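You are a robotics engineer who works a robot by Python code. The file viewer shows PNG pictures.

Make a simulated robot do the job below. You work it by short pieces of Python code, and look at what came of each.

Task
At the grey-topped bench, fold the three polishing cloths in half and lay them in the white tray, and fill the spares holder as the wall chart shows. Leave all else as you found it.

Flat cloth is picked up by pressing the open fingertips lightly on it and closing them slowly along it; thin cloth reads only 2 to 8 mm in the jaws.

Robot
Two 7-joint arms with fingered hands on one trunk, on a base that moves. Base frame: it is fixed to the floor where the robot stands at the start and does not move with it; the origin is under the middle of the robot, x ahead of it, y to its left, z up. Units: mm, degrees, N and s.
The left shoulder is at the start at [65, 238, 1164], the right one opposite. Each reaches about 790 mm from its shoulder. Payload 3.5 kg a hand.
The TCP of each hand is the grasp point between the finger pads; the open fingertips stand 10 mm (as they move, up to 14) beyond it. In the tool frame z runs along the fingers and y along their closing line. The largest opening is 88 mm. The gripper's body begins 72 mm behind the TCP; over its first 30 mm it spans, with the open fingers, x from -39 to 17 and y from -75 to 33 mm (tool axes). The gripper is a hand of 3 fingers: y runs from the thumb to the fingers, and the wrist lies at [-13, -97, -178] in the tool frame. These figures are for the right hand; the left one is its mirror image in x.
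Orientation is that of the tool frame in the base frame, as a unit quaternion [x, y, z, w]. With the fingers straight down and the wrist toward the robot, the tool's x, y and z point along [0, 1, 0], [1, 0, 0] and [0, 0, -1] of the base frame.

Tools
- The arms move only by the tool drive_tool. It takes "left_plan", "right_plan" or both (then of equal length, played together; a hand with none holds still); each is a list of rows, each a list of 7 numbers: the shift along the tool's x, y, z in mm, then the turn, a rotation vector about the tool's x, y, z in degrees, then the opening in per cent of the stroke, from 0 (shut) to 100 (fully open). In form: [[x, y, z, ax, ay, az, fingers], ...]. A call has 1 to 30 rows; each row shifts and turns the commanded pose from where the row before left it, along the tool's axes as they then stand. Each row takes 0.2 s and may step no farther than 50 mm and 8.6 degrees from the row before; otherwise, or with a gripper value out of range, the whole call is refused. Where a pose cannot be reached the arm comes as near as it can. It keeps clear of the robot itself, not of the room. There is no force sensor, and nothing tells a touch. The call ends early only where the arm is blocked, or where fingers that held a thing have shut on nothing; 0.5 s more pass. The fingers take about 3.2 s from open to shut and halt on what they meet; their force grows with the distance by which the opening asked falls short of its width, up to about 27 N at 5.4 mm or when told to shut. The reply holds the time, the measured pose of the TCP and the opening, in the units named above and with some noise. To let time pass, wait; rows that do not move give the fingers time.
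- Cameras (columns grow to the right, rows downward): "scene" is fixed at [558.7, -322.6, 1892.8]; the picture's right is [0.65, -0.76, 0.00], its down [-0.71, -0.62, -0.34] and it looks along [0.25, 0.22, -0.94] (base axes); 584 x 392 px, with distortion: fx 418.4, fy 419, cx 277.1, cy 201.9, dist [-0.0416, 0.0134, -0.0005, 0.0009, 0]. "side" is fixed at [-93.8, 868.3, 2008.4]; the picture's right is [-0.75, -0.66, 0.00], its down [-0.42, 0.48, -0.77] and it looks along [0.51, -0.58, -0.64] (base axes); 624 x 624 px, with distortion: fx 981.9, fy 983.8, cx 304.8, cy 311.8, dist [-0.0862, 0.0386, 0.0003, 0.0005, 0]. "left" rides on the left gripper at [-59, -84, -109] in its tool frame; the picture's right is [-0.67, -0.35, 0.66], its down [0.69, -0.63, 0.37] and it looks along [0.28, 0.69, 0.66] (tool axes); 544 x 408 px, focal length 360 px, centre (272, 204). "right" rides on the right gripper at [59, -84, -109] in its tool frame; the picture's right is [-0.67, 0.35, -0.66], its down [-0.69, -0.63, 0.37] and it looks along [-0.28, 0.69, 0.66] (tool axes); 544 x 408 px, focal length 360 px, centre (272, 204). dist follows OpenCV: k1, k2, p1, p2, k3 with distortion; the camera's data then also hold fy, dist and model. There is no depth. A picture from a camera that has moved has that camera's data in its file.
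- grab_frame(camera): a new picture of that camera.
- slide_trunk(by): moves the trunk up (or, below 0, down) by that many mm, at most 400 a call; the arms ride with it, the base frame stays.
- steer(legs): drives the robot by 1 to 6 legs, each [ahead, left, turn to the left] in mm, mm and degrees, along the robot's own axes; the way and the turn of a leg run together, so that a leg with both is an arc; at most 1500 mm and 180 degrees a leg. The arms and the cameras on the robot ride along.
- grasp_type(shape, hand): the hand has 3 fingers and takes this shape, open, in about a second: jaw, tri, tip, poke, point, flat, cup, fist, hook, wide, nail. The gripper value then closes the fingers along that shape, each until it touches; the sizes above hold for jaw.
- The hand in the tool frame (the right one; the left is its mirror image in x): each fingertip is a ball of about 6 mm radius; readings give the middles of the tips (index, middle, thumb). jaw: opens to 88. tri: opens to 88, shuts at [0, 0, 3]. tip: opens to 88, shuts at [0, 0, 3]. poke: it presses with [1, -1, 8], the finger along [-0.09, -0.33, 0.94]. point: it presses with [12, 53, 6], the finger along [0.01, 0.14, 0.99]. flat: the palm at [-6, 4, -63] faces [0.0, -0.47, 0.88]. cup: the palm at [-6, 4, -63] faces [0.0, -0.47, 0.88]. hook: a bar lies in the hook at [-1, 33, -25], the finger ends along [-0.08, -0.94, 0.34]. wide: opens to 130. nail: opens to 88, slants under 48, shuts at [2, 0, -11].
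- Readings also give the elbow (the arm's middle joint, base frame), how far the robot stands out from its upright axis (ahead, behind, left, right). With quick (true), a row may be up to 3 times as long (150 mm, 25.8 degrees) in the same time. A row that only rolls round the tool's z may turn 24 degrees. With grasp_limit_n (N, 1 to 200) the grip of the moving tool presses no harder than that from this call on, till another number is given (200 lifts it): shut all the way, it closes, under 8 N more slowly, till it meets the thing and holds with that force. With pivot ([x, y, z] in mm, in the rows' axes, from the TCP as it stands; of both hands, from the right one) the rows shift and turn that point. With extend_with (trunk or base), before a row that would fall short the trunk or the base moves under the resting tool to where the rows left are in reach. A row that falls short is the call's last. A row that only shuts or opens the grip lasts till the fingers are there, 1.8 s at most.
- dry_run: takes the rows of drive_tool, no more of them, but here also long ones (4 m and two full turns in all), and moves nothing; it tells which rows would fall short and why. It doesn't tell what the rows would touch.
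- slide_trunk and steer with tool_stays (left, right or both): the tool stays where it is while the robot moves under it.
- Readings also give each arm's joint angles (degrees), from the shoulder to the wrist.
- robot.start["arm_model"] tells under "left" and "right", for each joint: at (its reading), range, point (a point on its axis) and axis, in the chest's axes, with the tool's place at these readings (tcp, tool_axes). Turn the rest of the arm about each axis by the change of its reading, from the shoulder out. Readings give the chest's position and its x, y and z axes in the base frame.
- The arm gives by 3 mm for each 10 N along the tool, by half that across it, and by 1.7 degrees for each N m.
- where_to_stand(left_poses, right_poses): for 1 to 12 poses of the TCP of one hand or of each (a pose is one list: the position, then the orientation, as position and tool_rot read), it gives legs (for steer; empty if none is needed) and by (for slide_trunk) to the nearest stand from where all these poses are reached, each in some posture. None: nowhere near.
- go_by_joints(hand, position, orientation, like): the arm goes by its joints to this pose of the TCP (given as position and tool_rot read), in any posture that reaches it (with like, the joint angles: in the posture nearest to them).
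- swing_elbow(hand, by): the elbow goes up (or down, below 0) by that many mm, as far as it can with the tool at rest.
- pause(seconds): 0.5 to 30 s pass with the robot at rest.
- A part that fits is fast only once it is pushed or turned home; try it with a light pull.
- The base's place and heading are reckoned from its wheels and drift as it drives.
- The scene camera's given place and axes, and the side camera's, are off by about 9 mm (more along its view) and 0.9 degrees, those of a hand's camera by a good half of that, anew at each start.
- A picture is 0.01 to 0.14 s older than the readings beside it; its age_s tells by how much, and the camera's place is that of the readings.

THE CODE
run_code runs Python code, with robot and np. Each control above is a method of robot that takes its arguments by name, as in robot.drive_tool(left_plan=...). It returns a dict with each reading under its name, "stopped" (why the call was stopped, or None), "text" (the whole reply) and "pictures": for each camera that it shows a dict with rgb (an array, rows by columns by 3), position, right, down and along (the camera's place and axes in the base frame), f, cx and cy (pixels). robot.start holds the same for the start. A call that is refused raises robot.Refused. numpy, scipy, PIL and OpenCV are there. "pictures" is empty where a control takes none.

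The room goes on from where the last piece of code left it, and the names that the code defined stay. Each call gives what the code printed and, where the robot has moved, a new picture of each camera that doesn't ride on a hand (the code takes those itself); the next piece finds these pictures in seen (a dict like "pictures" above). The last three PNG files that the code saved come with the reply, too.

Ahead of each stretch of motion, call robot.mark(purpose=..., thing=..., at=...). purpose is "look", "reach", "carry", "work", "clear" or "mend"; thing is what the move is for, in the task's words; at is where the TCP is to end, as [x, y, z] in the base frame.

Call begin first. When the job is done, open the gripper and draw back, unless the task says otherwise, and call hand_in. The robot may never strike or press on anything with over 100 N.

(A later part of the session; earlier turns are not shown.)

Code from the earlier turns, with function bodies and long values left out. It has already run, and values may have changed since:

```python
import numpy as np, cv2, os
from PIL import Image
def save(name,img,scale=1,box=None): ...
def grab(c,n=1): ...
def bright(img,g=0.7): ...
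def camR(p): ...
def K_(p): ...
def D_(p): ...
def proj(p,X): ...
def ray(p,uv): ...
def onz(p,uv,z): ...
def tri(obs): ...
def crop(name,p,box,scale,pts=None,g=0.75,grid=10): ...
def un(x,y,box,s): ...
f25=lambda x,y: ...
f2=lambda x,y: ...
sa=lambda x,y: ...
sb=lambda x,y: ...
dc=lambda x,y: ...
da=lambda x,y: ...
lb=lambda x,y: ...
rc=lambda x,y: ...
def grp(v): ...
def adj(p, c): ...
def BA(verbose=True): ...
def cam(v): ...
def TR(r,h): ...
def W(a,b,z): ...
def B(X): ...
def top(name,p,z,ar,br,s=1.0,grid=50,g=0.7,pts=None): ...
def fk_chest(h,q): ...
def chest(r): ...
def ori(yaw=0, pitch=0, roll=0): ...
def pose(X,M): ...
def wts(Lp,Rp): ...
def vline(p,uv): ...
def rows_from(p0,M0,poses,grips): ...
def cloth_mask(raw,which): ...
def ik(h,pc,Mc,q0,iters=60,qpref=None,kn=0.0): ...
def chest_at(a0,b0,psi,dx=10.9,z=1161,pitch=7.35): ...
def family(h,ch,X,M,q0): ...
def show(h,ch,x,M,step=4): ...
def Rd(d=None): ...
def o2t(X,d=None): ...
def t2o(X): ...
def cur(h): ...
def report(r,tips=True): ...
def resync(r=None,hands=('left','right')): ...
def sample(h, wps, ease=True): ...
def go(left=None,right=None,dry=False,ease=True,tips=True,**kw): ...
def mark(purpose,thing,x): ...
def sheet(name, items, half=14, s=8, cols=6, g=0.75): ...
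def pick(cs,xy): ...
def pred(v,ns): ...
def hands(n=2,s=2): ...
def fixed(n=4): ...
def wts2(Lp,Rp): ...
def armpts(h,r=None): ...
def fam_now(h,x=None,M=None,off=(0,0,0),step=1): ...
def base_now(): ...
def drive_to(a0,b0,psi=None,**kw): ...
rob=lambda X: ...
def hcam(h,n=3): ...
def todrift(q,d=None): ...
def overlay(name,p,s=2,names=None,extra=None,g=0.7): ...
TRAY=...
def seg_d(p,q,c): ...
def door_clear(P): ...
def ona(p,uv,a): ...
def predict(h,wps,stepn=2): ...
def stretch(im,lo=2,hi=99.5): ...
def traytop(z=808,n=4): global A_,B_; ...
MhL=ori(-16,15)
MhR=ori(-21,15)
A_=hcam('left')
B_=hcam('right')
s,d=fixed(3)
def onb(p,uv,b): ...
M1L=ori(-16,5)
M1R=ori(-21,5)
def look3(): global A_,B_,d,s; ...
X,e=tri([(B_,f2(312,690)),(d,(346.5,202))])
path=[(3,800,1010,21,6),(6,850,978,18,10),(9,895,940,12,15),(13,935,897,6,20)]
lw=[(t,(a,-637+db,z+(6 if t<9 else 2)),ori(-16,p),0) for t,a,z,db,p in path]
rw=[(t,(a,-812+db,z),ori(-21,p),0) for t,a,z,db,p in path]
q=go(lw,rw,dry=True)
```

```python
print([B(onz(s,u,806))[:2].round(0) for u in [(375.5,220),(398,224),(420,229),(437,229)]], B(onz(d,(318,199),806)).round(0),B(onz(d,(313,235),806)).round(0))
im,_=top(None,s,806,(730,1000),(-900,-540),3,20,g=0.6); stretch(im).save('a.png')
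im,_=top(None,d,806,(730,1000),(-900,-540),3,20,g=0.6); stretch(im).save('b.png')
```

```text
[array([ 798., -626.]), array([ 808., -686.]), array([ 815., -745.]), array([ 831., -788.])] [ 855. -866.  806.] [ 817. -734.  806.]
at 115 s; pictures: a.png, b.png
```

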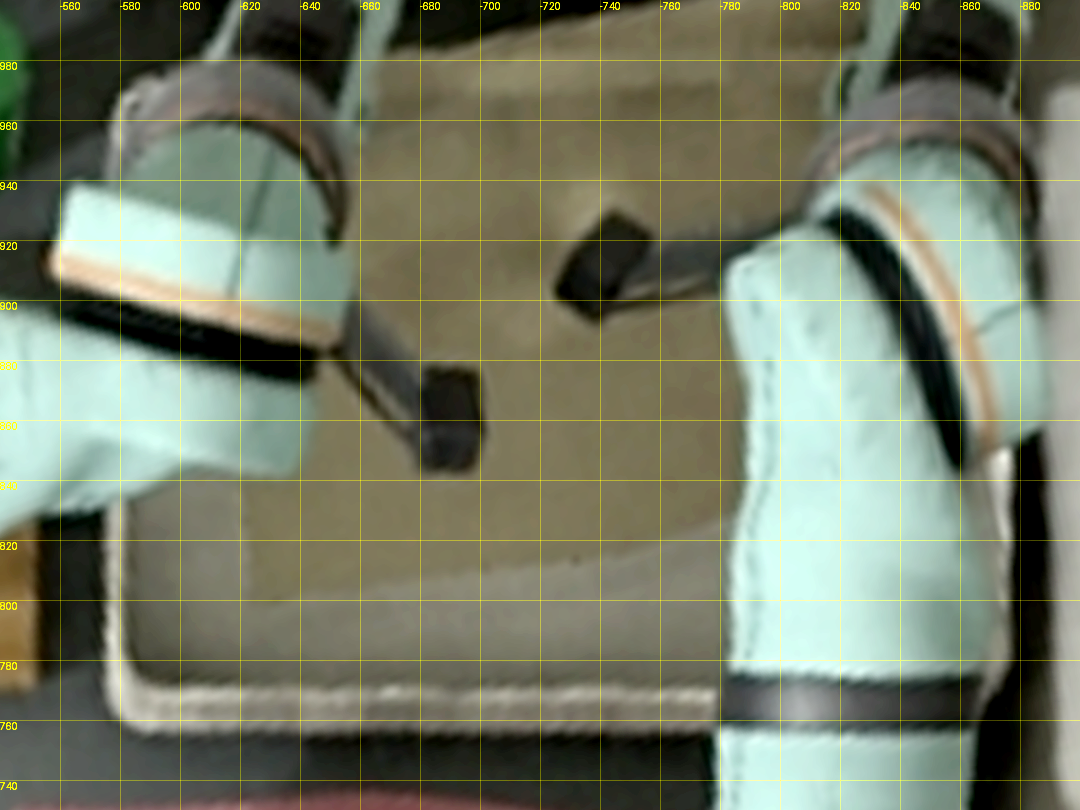

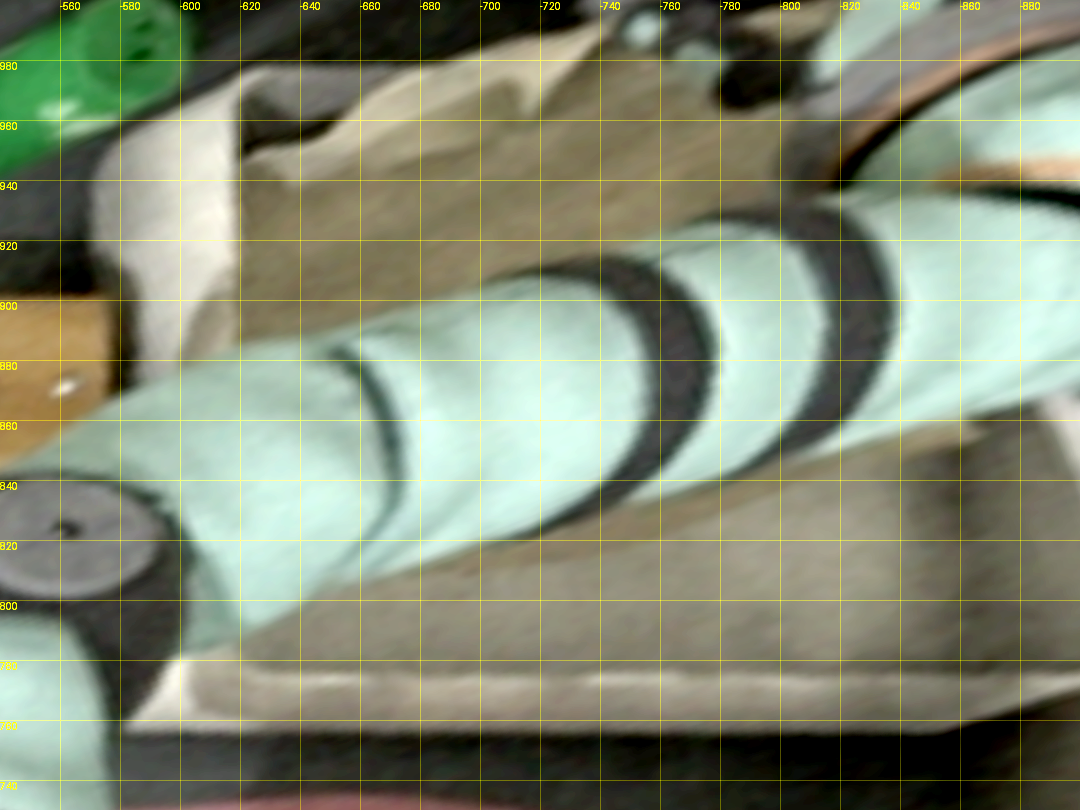

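```python
mark('mend','beige polishing cloth',(768,-720,1045))
lw=[(4,(890,-633,975),ori(-16,15),0),(8,(810,-633,1060),ori(-16,8),0),(12,(768,-633,1062),ori(-16,5),0)]
rw=[(4,(890,-805,952),ori(-21,15),0),(8,(810,-805,1028),ori(-21,8),0),(12,(766,-805,1027),ori(-21,5),0)]
q=go(lw,rw,dry=True); predict('right',rw,3)
if q['text'].startswith('every'):
    r=go(lw,rw,tips=False); look3()
```

```text
left max step 35.5 2.0
right max step 33.5 2.0
every row is in reach
   right 3 e 0.0 [ 78.  23.  -9.  65.  38. -85.  45.] el [ 508. -757.  951.] wr [ 764. -765. 1081.] 69.0
   right 6 e 0.0 [  80.   24.   -1.   76.   51. -112.   52.] el [ 510. -763.  964.] wr [ 722. -770. 1157.] 67.0
   right 9 e 0.0 [  80.   22.    7.   86.   63. -136.   61.] el [ 513. -757.  963.] wr [ 679. -774. 1197.] 70.0
   right 12 e 0.0 [  79.   19.   12.   92.   70. -151.   68.] el [ 513. -748.  952.] wr [ 655. -776. 1200.] 74.0
t 117.8 stopped None base [ 235.2 -360.2] -20.9 chest [ 286. -383. 1053.] out [690.0, 240.0, 300.0, 320.0]
  left [ 766.5 -634.9 1062.4] err [-1.5 -1.9  0.4] [ 0.  -0.1  0. ] w 0.0 el [ 681. -346. 1083.] q [ 107   16  -40   77   94 -145  122]
  right [ 765.6 -804.5 1028. ] err [-0.4  0.5  1. ] [-0.3 -0.2  0.1] w 3.6 el [ 508. -751.  951.] q [  78   20   10   92   71 -150   69]
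at 119 s; pictures: scene, side, a.png, b.png, c.png
```

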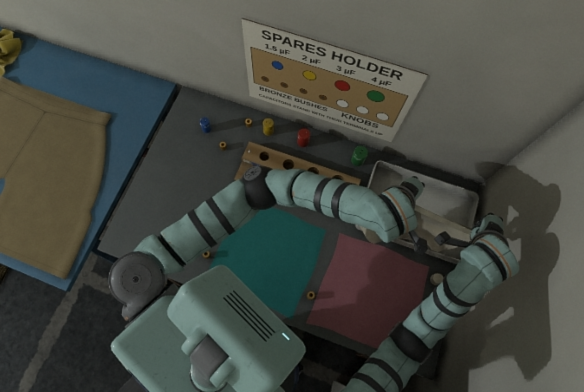

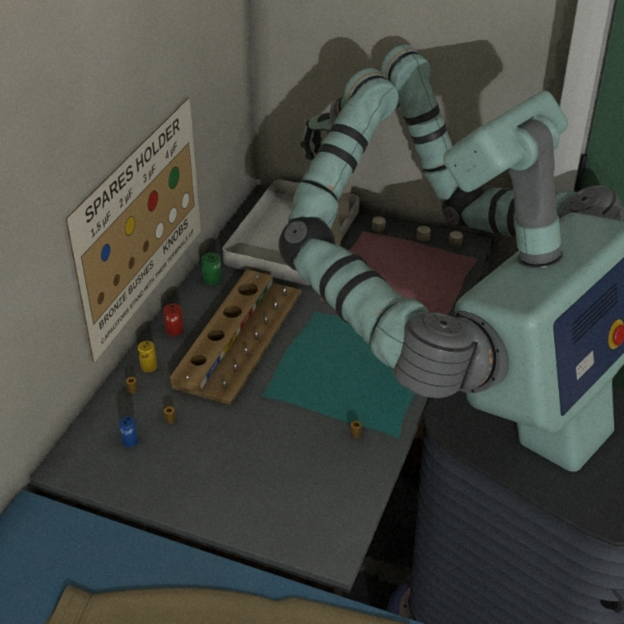

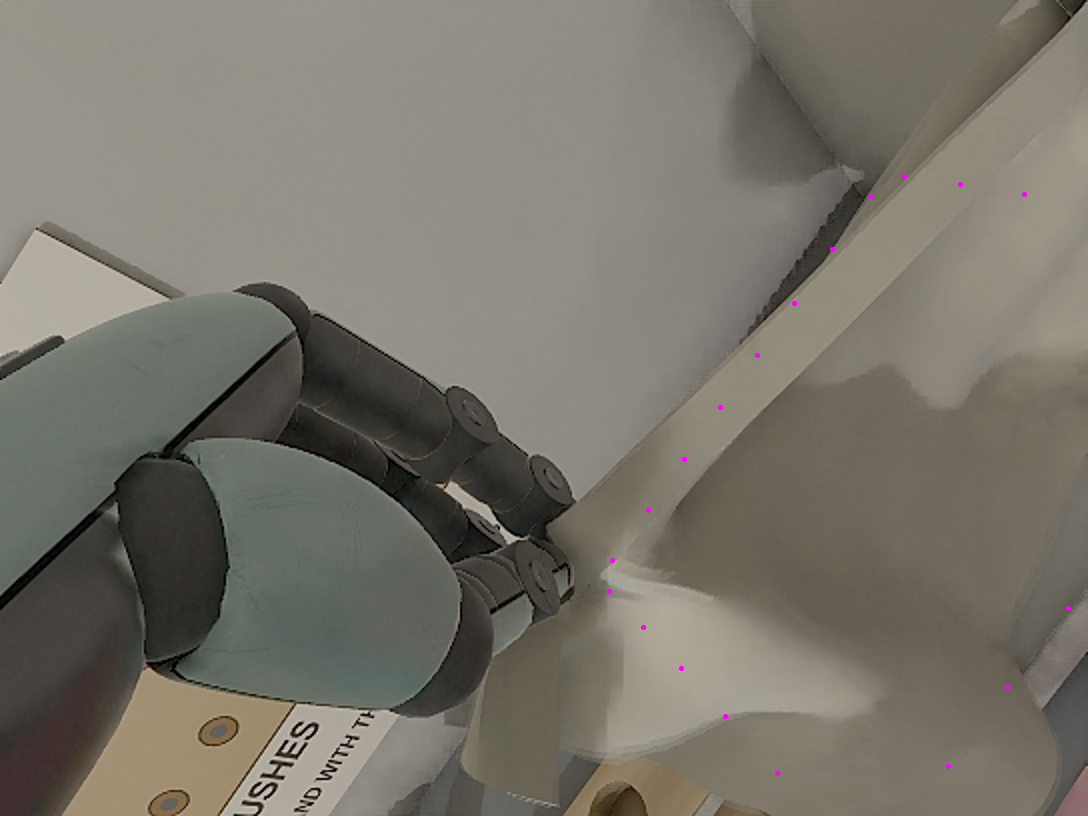

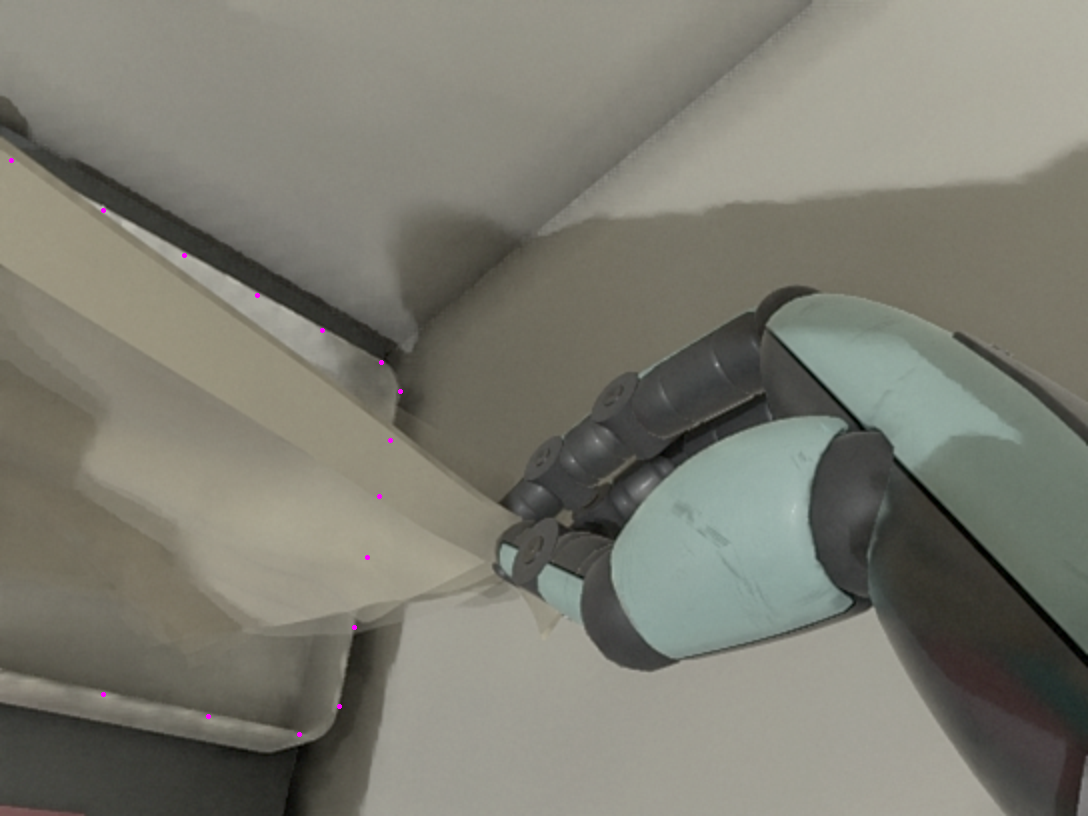

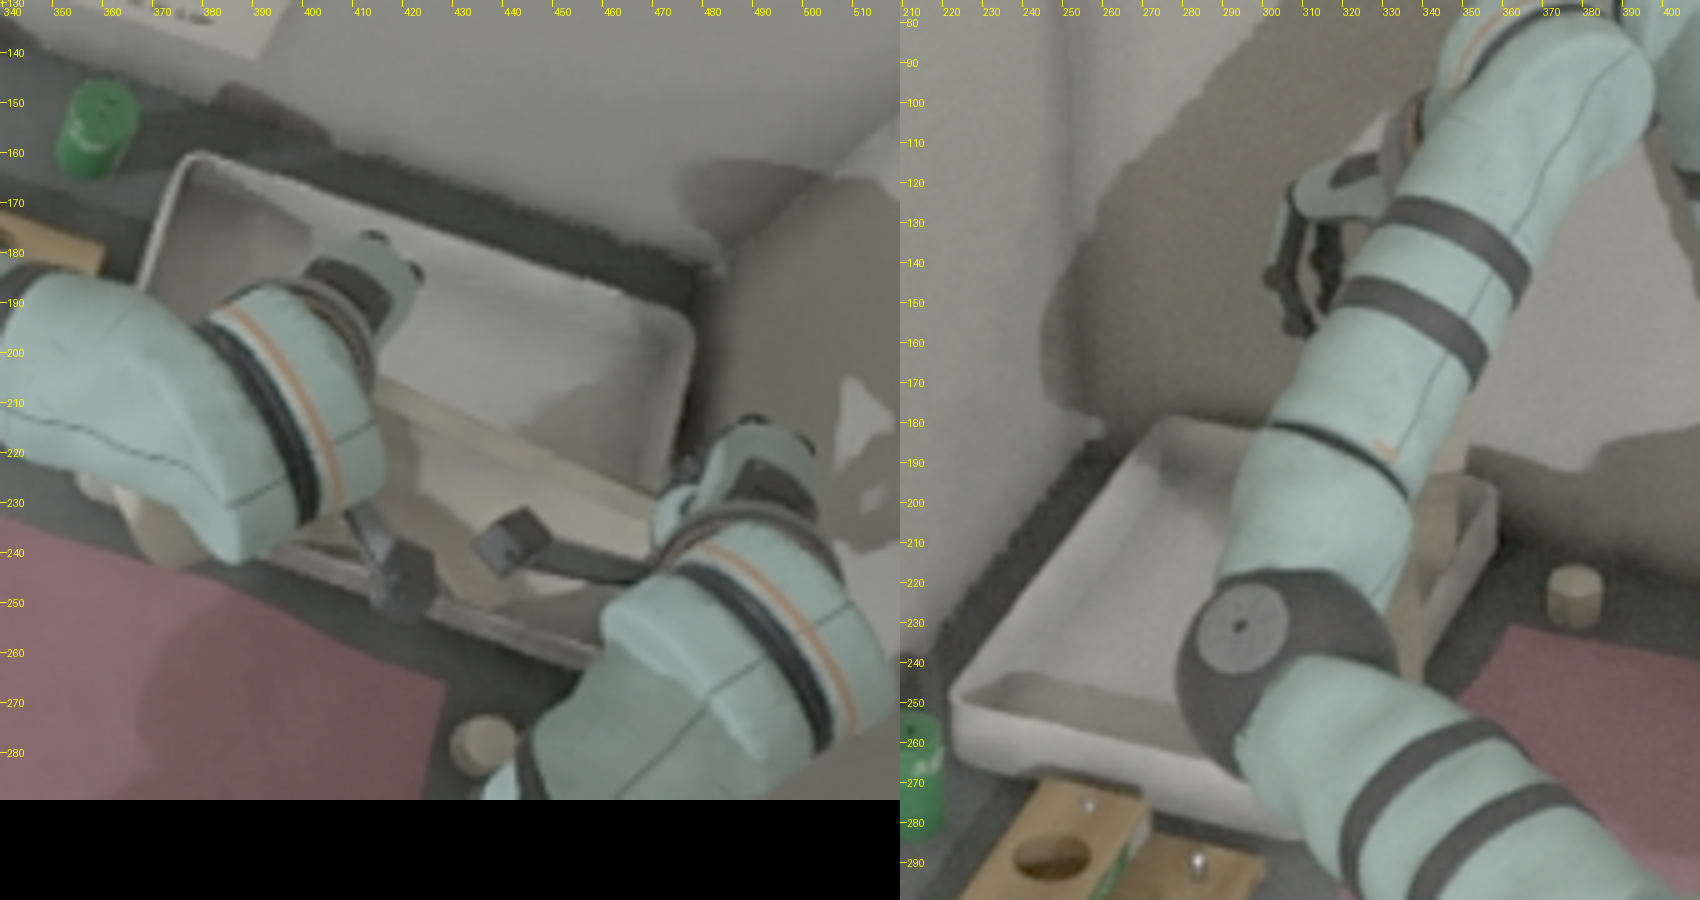

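```python
look3()
```

```text
at 123 s; pictures: a.png, b.png, c.png
```

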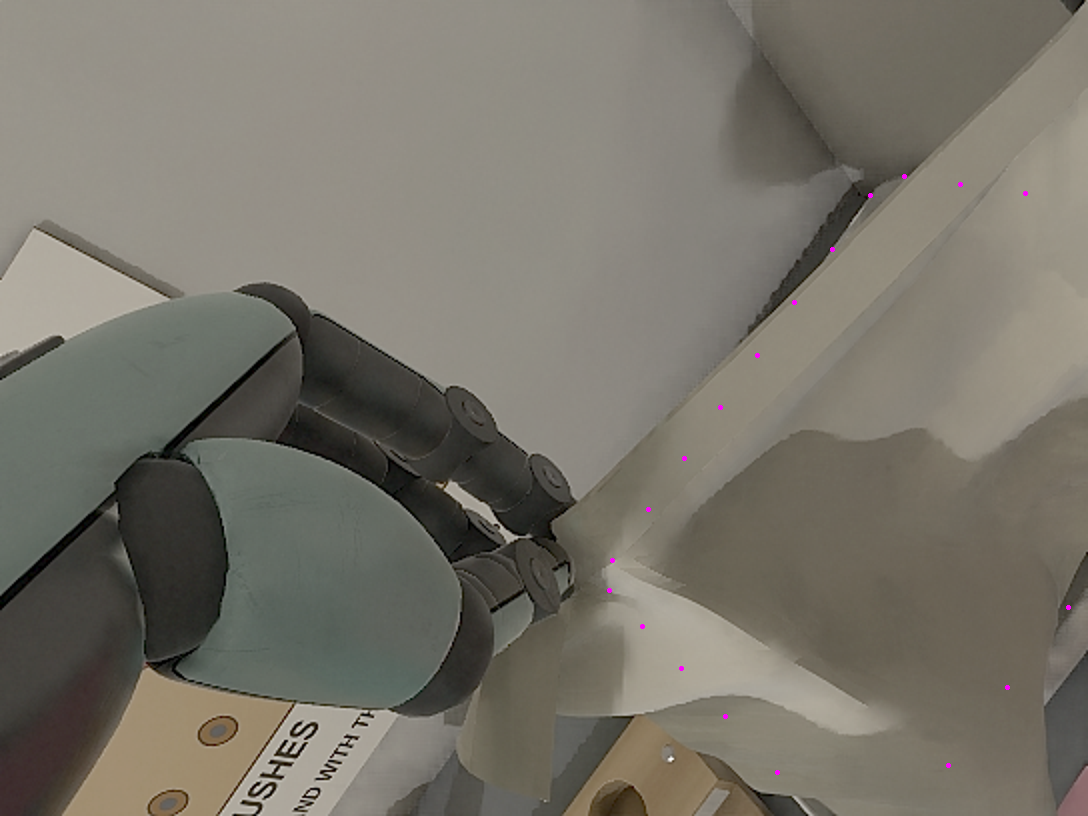

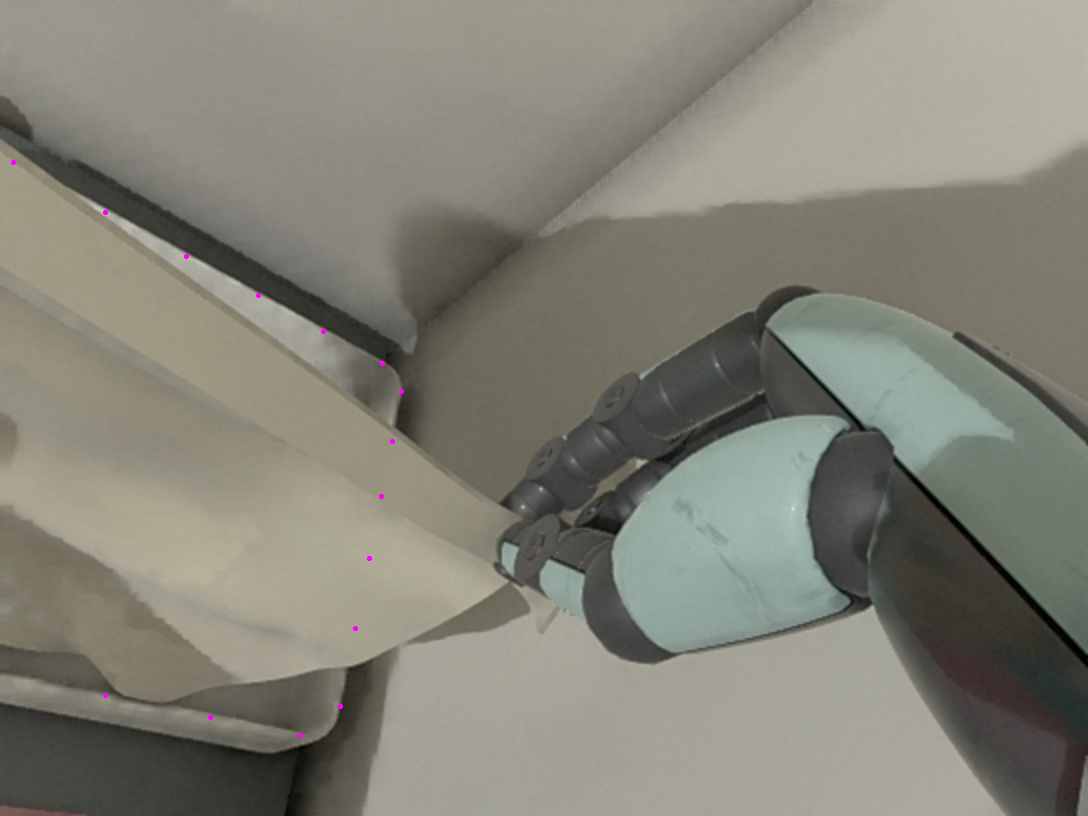

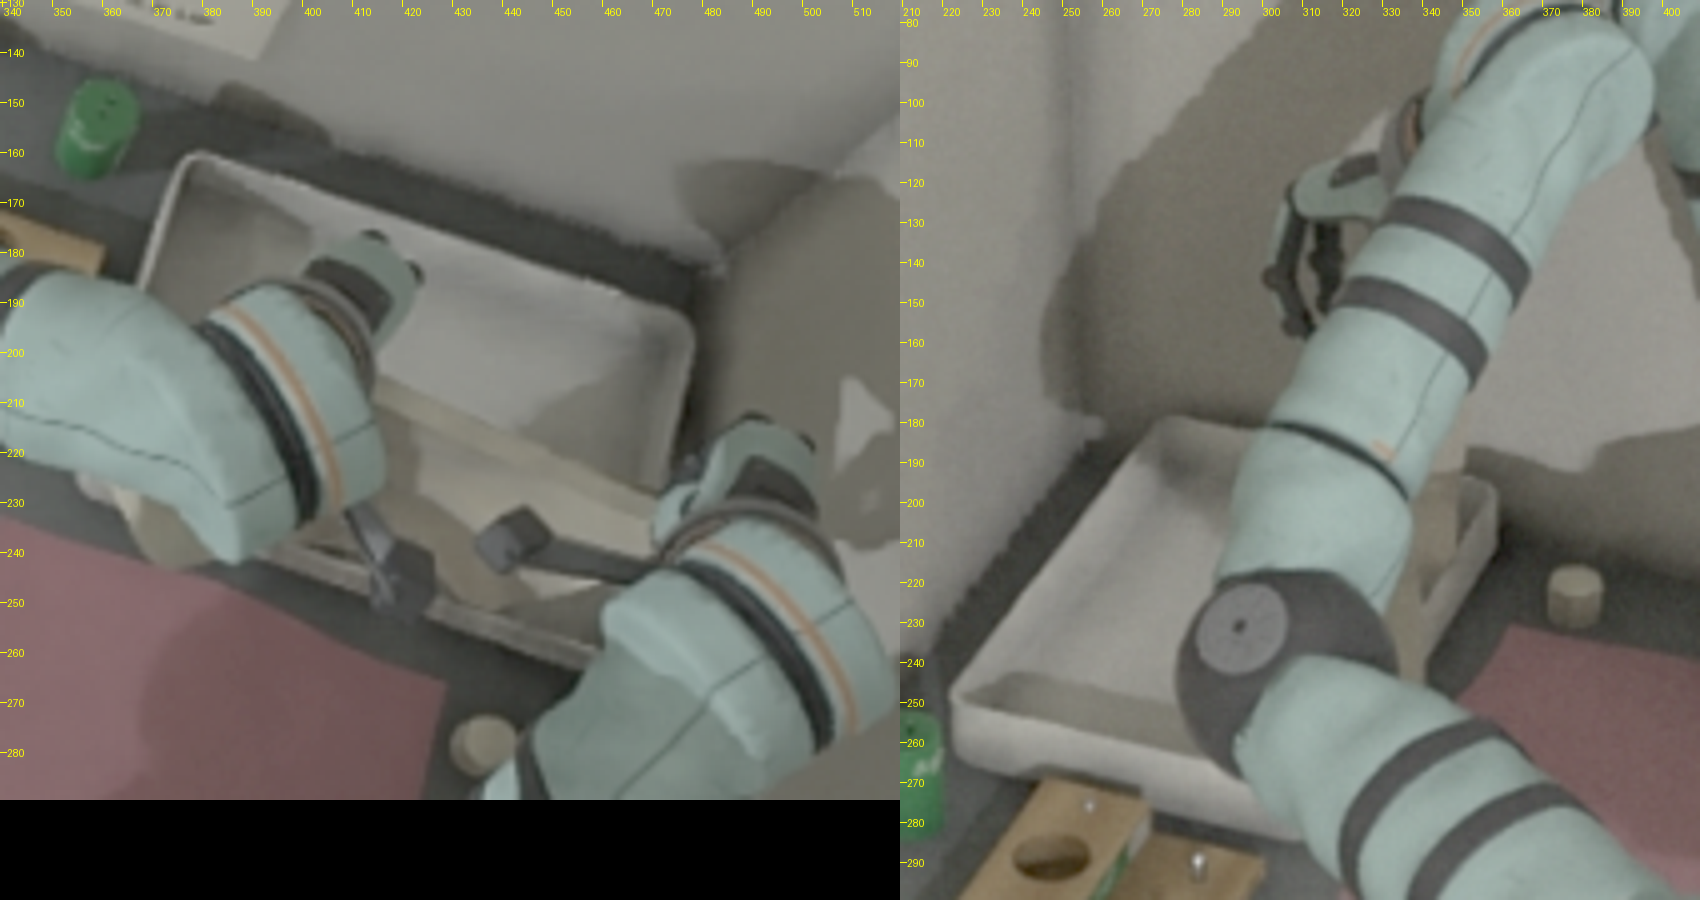

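```python
mark('carry','beige polishing cloth',(822,-725,818))
path=[(4,778,1026,12,5),(7,812,1008,12,7),(10,855,978,10,10),(13,897,940,8,15),(17,932,897,6,20)]
lw=[(t,(a,-635,z+dz),ori(-16,p),0) for t,a,z,dz,p in path]; rw=[(t,(a,-808,z),ori(-21,p),0) for t,a,z,dz,p in path]
q=go(lw,rw,dry=True)
if q['text'].startswith('every'):
    r=go(lw,rw,tips=False); print(door_clear(armpts('right')))
    s,d=fixed(3); A_=hcam('left',1);B_=hcam('right',1)
    im,_=top(None,s,806,(730,1000),(-900,-540),3,20,g=0.6); stretch(im).save('a.png')
    im,_=top(None,d,806,(730,1000),(-900,-540),3,20,g=0.6); stretch(im).save('b.png')
    Image.fromarray(bright(np.hstack([A_['rgb'],B_['rgb']]),0.6)).resize((1632,612)).save('c.png')
```

```text
left max step 20.2 1.8
right max step 19.7 1.8
every row is in reach
t 126.7 stopped None base [ 235.2 -360.2] -20.9 chest [ 287. -383. 1053.] out [840.0, 240.0, 300.0, 340.0]
  left [ 931.1 -636.4  903.7] err [-0.9 -1.4  0.7] [0.1 0.2 0.2] w 0.0 el [ 693. -311. 1001.] q [ 92  19 -53  61  44 -86  90]
  right [ 931.5 -807.5  897.8] err [-0.5  0.5  0.8] [-0.2 -0.  -0. ] w 1.3 el [ 508. -750.  946.] q [ 78  22 -13  57  31 -70  42]
72.0
at 127 s; pictures: scene, side, a.png, b.png, c.png
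```

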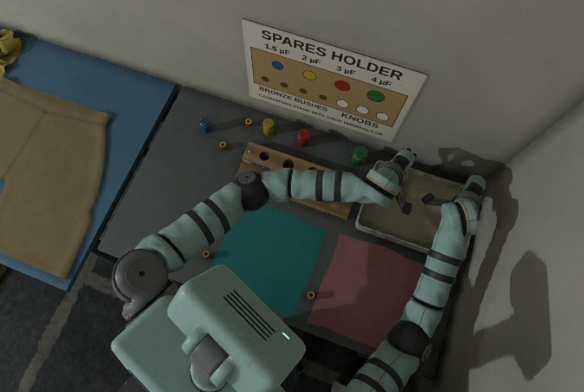

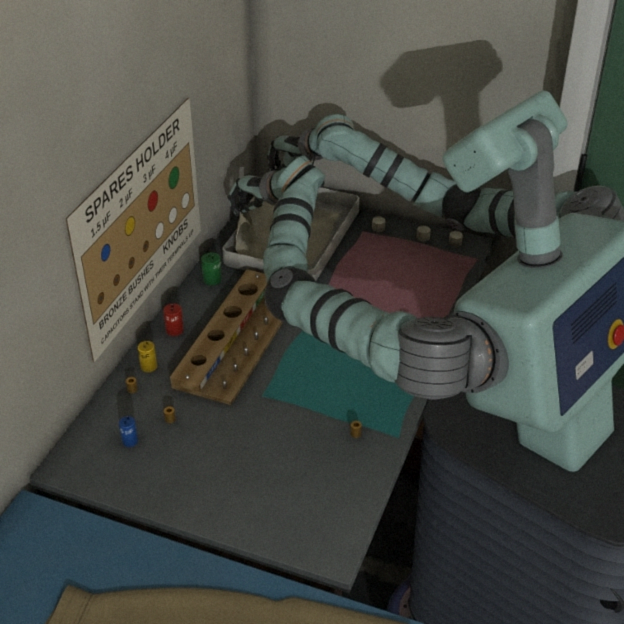

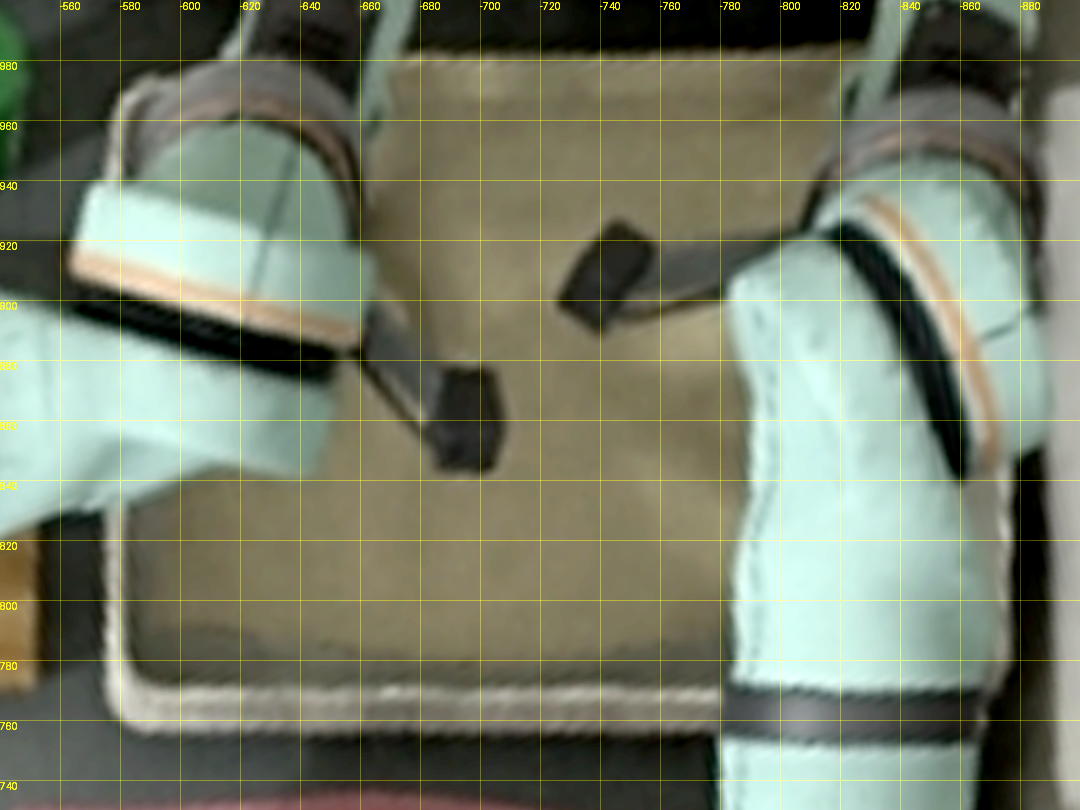

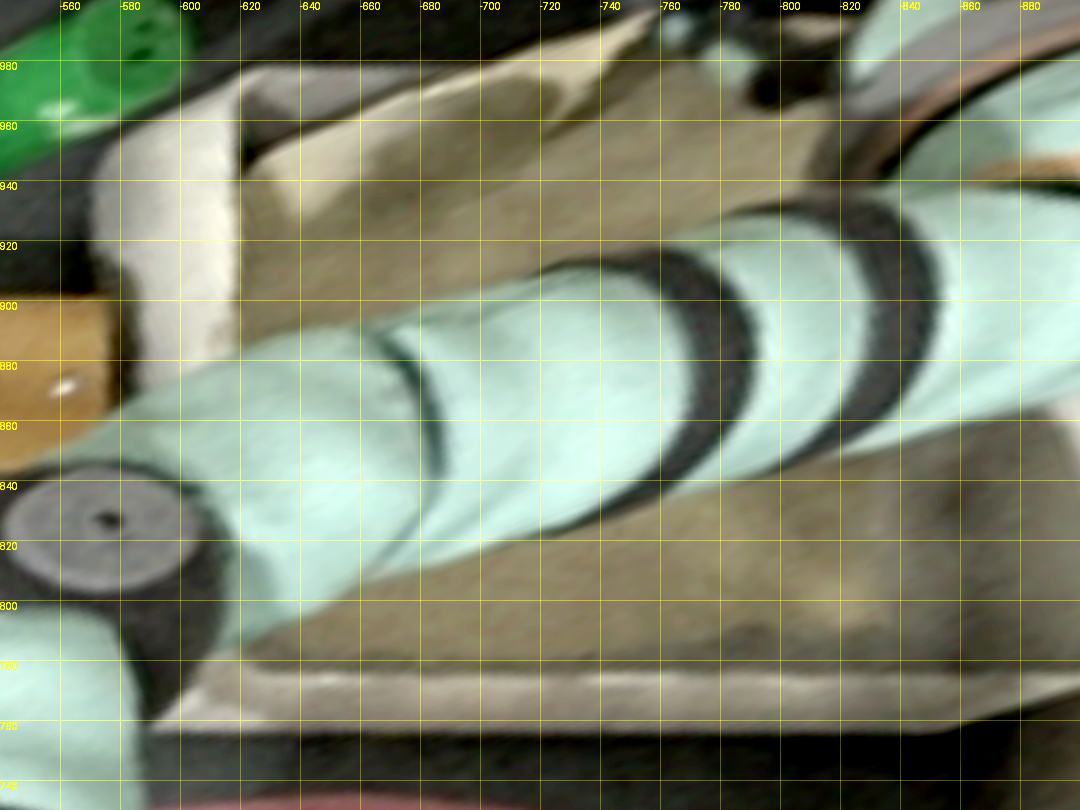

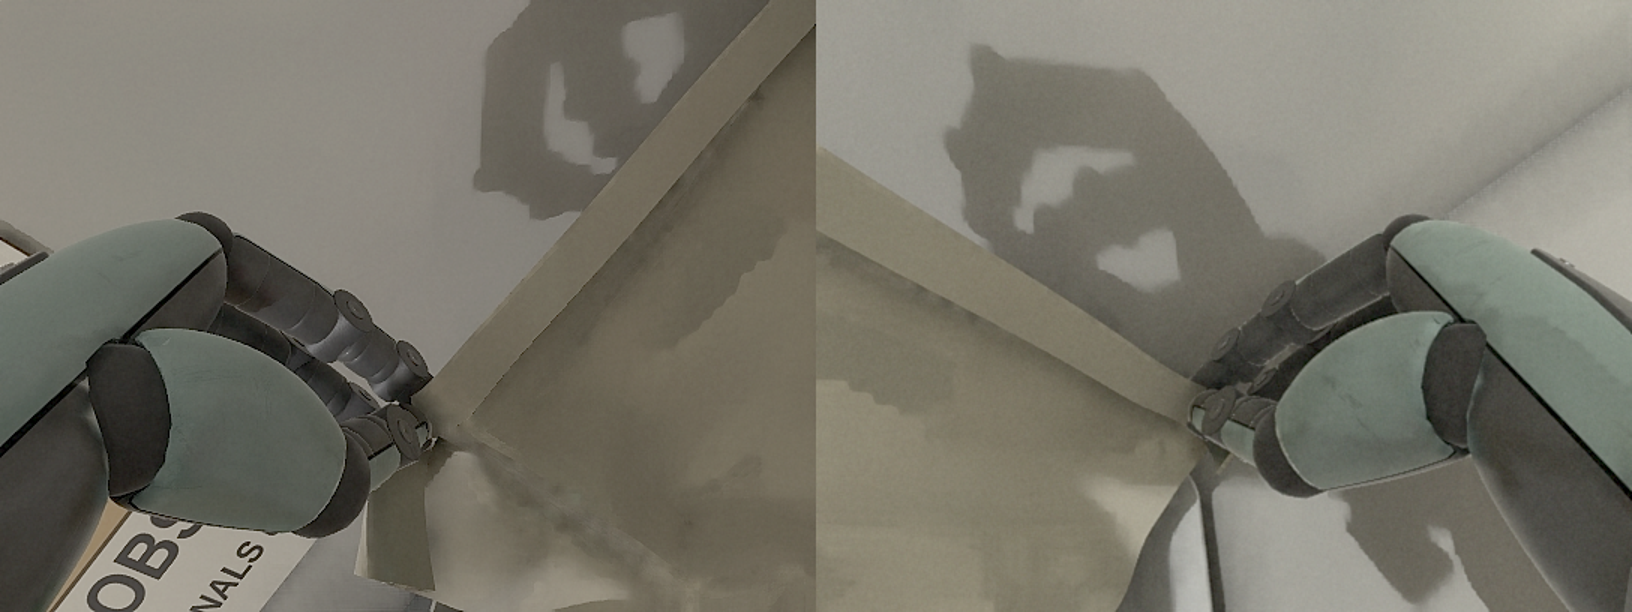

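```python
path=[(3,898,895,14,0.2),(6,858,880,6,0.6),(9,822,854,-2,0.9),(12,805,836,-5,1),(15,813,821,-5,1)]
lw=[(t,(a,-637,z),ori(-16-4*k,p),0) for t,a,z,p,k in path]; rw=[(t,(a,-810,z),ori(-21-7*k,p,-6*k),0) for t,a,z,p,k in path]
q=go(lw,rw,dry=True); predict('right',rw,3); predict('left',lw,5)
```

```text
left max step 16.0 3.0
right max step 16.0 3.2
every row is in reach
   right 3 e 0.0 [ 75.  22. -10.  64.  36. -84.  46.] el [ 502. -756.  934.] wr [ 766. -765. 1048.] 67.0
   right 6 e 0.0 [  73.   21.   -7.   70.   40. -101.   51.] el [ 496. -754.  921.] wr [ 752. -762. 1051.] 67.0
   right 9 e 0.0 [  70.   19.   -4.   73.   44. -113.   56.] el [ 489. -748.  905.] wr [ 743. -763. 1039.] 67.0
   right 12 e 0.0 [  67.   19.   -3.   75.   45. -117.   58.] el [ 482. -746.  893.] wr [ 736. -765. 1026.] 66.0
   right 15 e 0.0 [  67.   19.   -5.   71.   43. -112.   57.] el [ 483. -747.  893.] wr [ 744. -765. 1011.] 66.0
   left 5 e 0.0 [  90.   17.  -48.   68.   56. -100.   92.] el [ 692. -315.  987.] wr [ 756. -587. 1051.] 
   left 10 e 0.0 [  87.   14.  -47.   70.   67. -110.   95.] el [ 682. -322.  967.] wr [ 736. -596. 1035.] 
   left 15 e 0.0 [  85.   13.  -48.   67.   65. -106.   93.] el [ 678. -322.  957.] wr [ 740. -597. 1011.]
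at 127 s; pictures: scene, side
```

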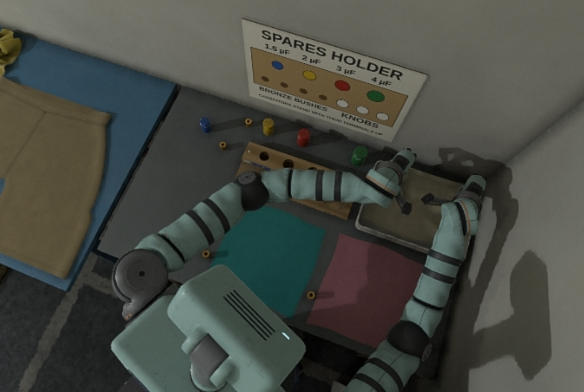

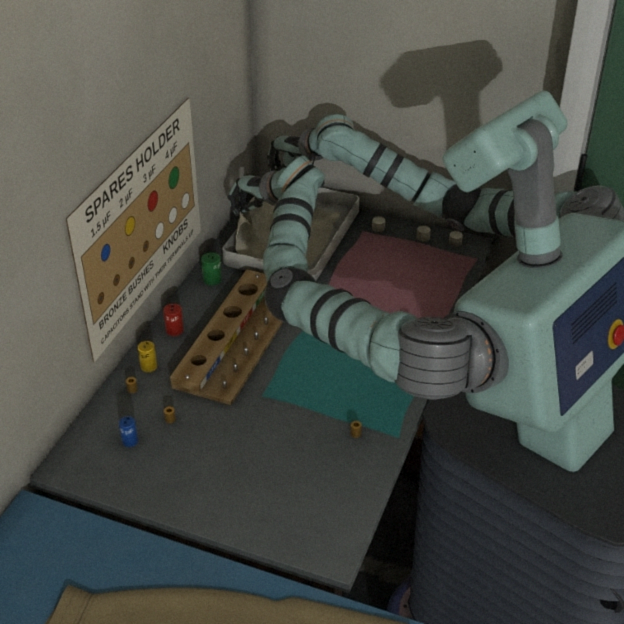

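```python
mark('work','beige polishing cloth',(813,-723,821))
r=go(lw,rw,tips=False); print(door_clear(armpts('right')))
def look_tray(z=807):
    global A_,B_,s,d
    A_=hcam('left',2);B_=hcam('right',2); s,d=fixed(3)
    overlay('a.png',A_,names=[],g=0.55);overlay('b.png',B_,names=[],g=0.6)
    im,_=top(None,s,z,(730,1000),(-900,-540),3,20,g=0.6); stretch(im).save('c.png')
look_tray()
```

```text
t 130.1 stopped None base [ 235.2 -360.2] -20.9 chest [ 286. -383. 1054.] out [740.0, 240.0, 300.0, 340.0]
  left [ 812.  -637.8  821.3] err [-1.  -0.8  0.3] [-0.1 -0.3 -0.2] w 0.0 el [ 676. -319.  958.] q [  85   13  -48   68   65 -106   94]
  right [ 811.7 -810.   821.7] err [-1.3  0.   0.7] [-0.1 -0.2 -0.1] w 0.1 el [ 478. -747.  892.] q [  67   19   -6   72   44 -112   57]
64.0
at 130 s; pictures: scene, side, a.png, b.png, c.png
```

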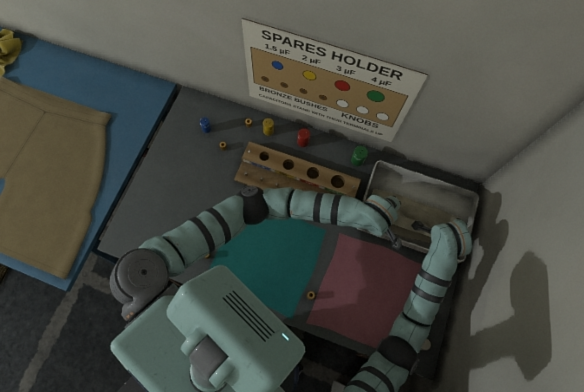

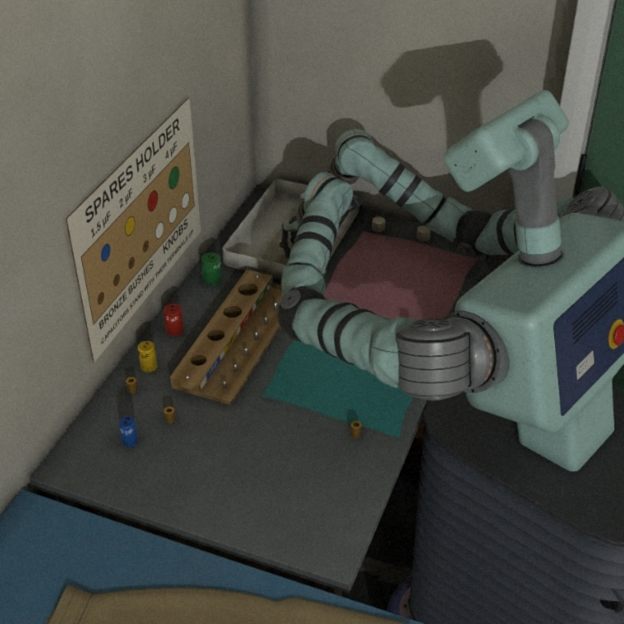

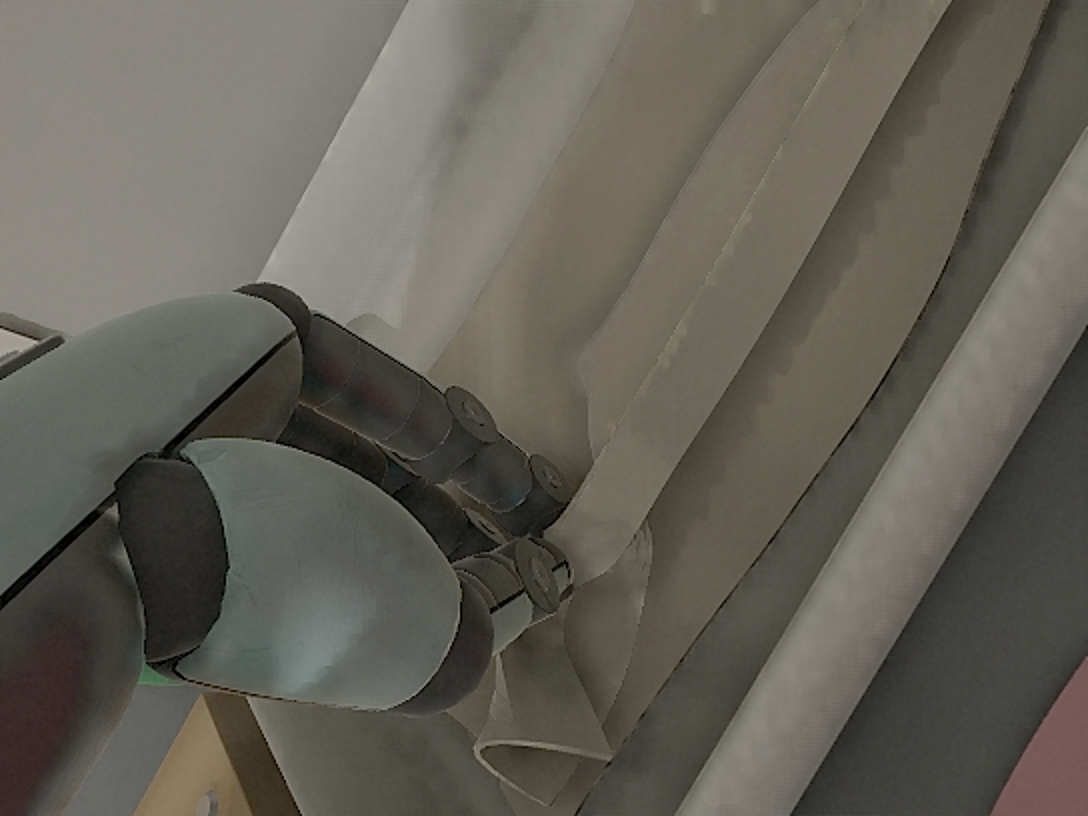

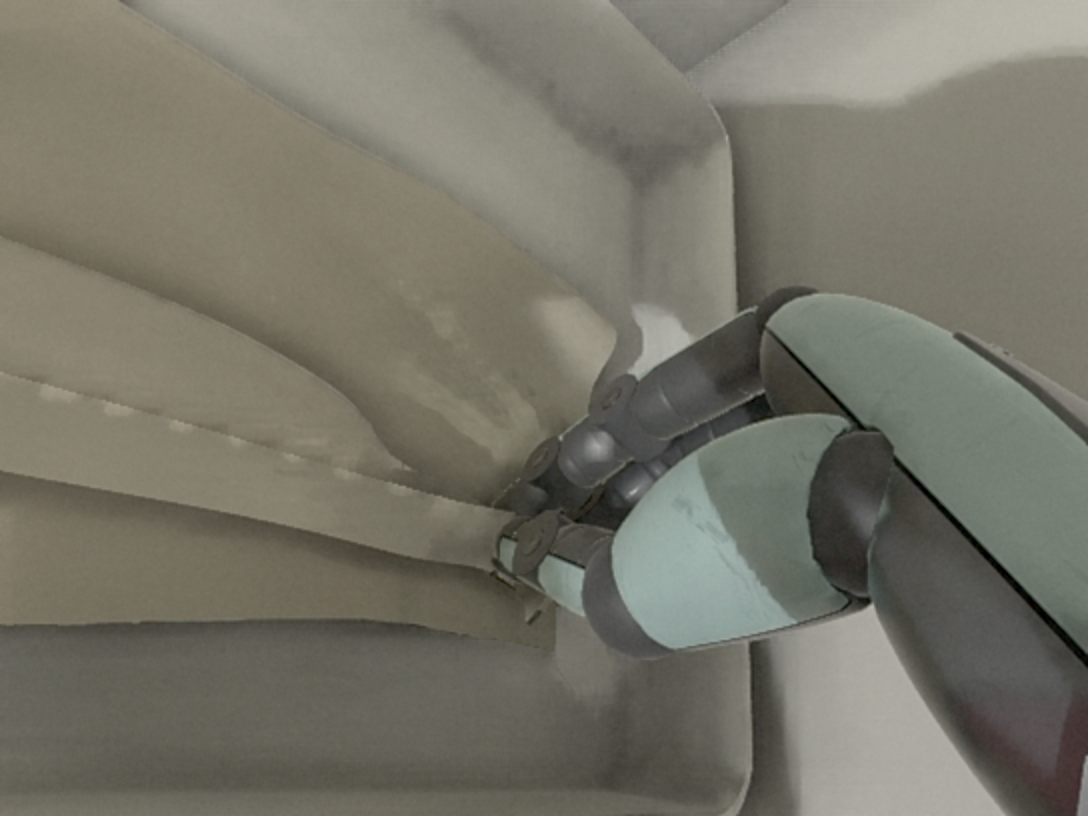

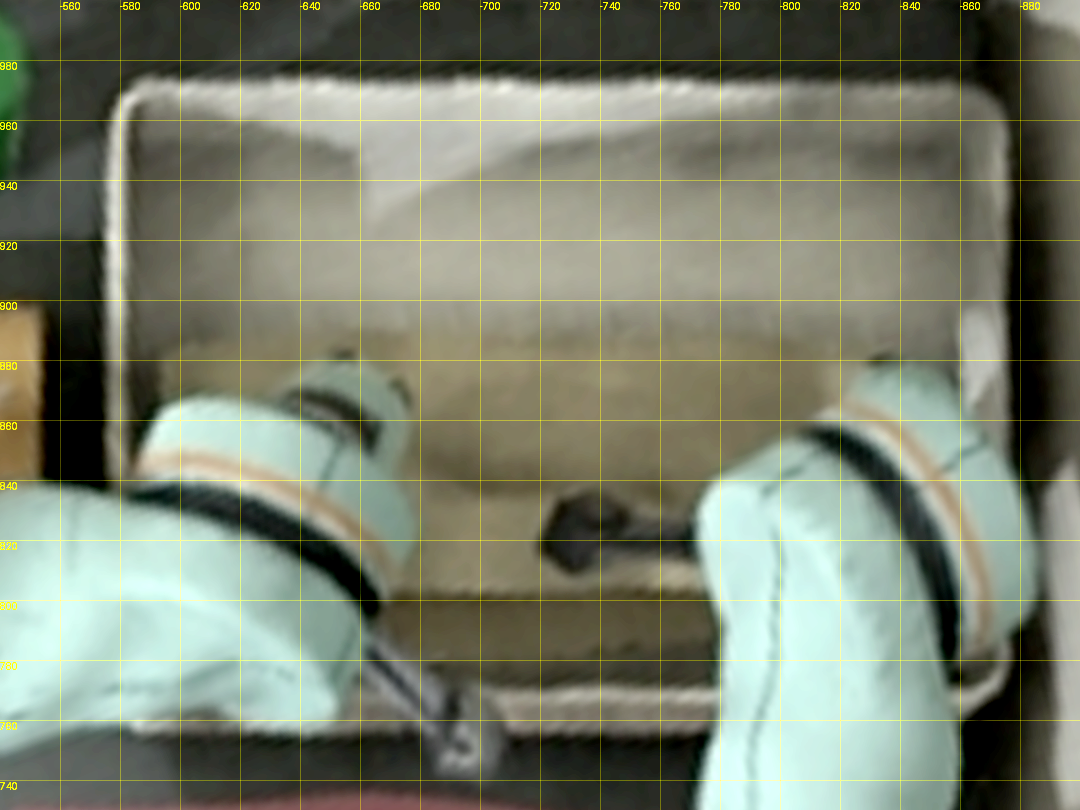

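```python
mark('work','beige polishing cloth',(810,-723,824))
path=[(5,822,903,0,.7),(9,875,885,8,.4),(13,918,848,12,.2),(16,895,838,8,.4),(20,848,832,0,.8),(24,810,826,-4,1)]
lw=[(t,(a,-637,z),ori(-16-4*k,p),0) for t,a,z,p,k in path]; rw=[(t,(a,-810,z),ori(-21-7*k,p,-6*k),0) for t,a,z,p,k in path]
q=go(lw,rw,dry=True); predict('right',rw,4)
if q['text'].startswith('every'):
    r=go(lw,rw,tips=False); look_tray()
```

```text
left max step 24.3 2.3
right max step 24.3 2.5
every row is in reach
   right 4 e 0.0 [  72.   20.   -2.   75.   48. -120.   57.] el [ 496. -750.  920.] wr [ 735. -766. 1079.] 69.0
   right 8 e 0.0 [  73.   22.   -7.   70.   42. -101.   51.] el [ 497. -756.  927.] wr [ 750. -766. 1061.] 66.0
   right 12 e 0.0 [ 77.  21. -13.  53.  34. -76.  43.] el [ 509. -747.  942.] wr [ 786. -767. 1013.] 74.0
   right 16 e 0.0 [ 75.  21. -12.  56.  35. -82.  46.] el [ 502. -747.  929.] wr [ 779. -766. 1004.] 72.0
   right 20 e 0.0 [  71.   20.   -8.   65.   40. -101.   52.] el [ 492. -748.  911.] wr [ 760. -764. 1014.] 68.0
   right 24 e 0.0 [  66.   19.   -5.   74.   44. -113.   57.] el [ 478. -748.  890.] wr [ 737. -764. 1014.] 64.0
t 135.3 stopped None base [ 235.2 -360.2] -20.9 chest [ 287. -383. 1052.] out [740.0, 240.0, 300.0, 340.0]
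  left [ 808.8 -638.3  826.4] err [-1.2 -1.3  0.4] [-0.  -0.4 -0.1] w 0.0 el [ 678. -318.  958.] q [  85   14  -49   70   65 -107   96]
  right [ 809.5 -810.3  826. ] err [-0.5 -0.3  0. ] [-0.2 -0.1 -0.3] w 0.0 el [ 476. -747.  888.] q [  66   19   -5   74   43 -114   57]
at 135 s; pictures: scene, side, a.png, b.png, c.png
```

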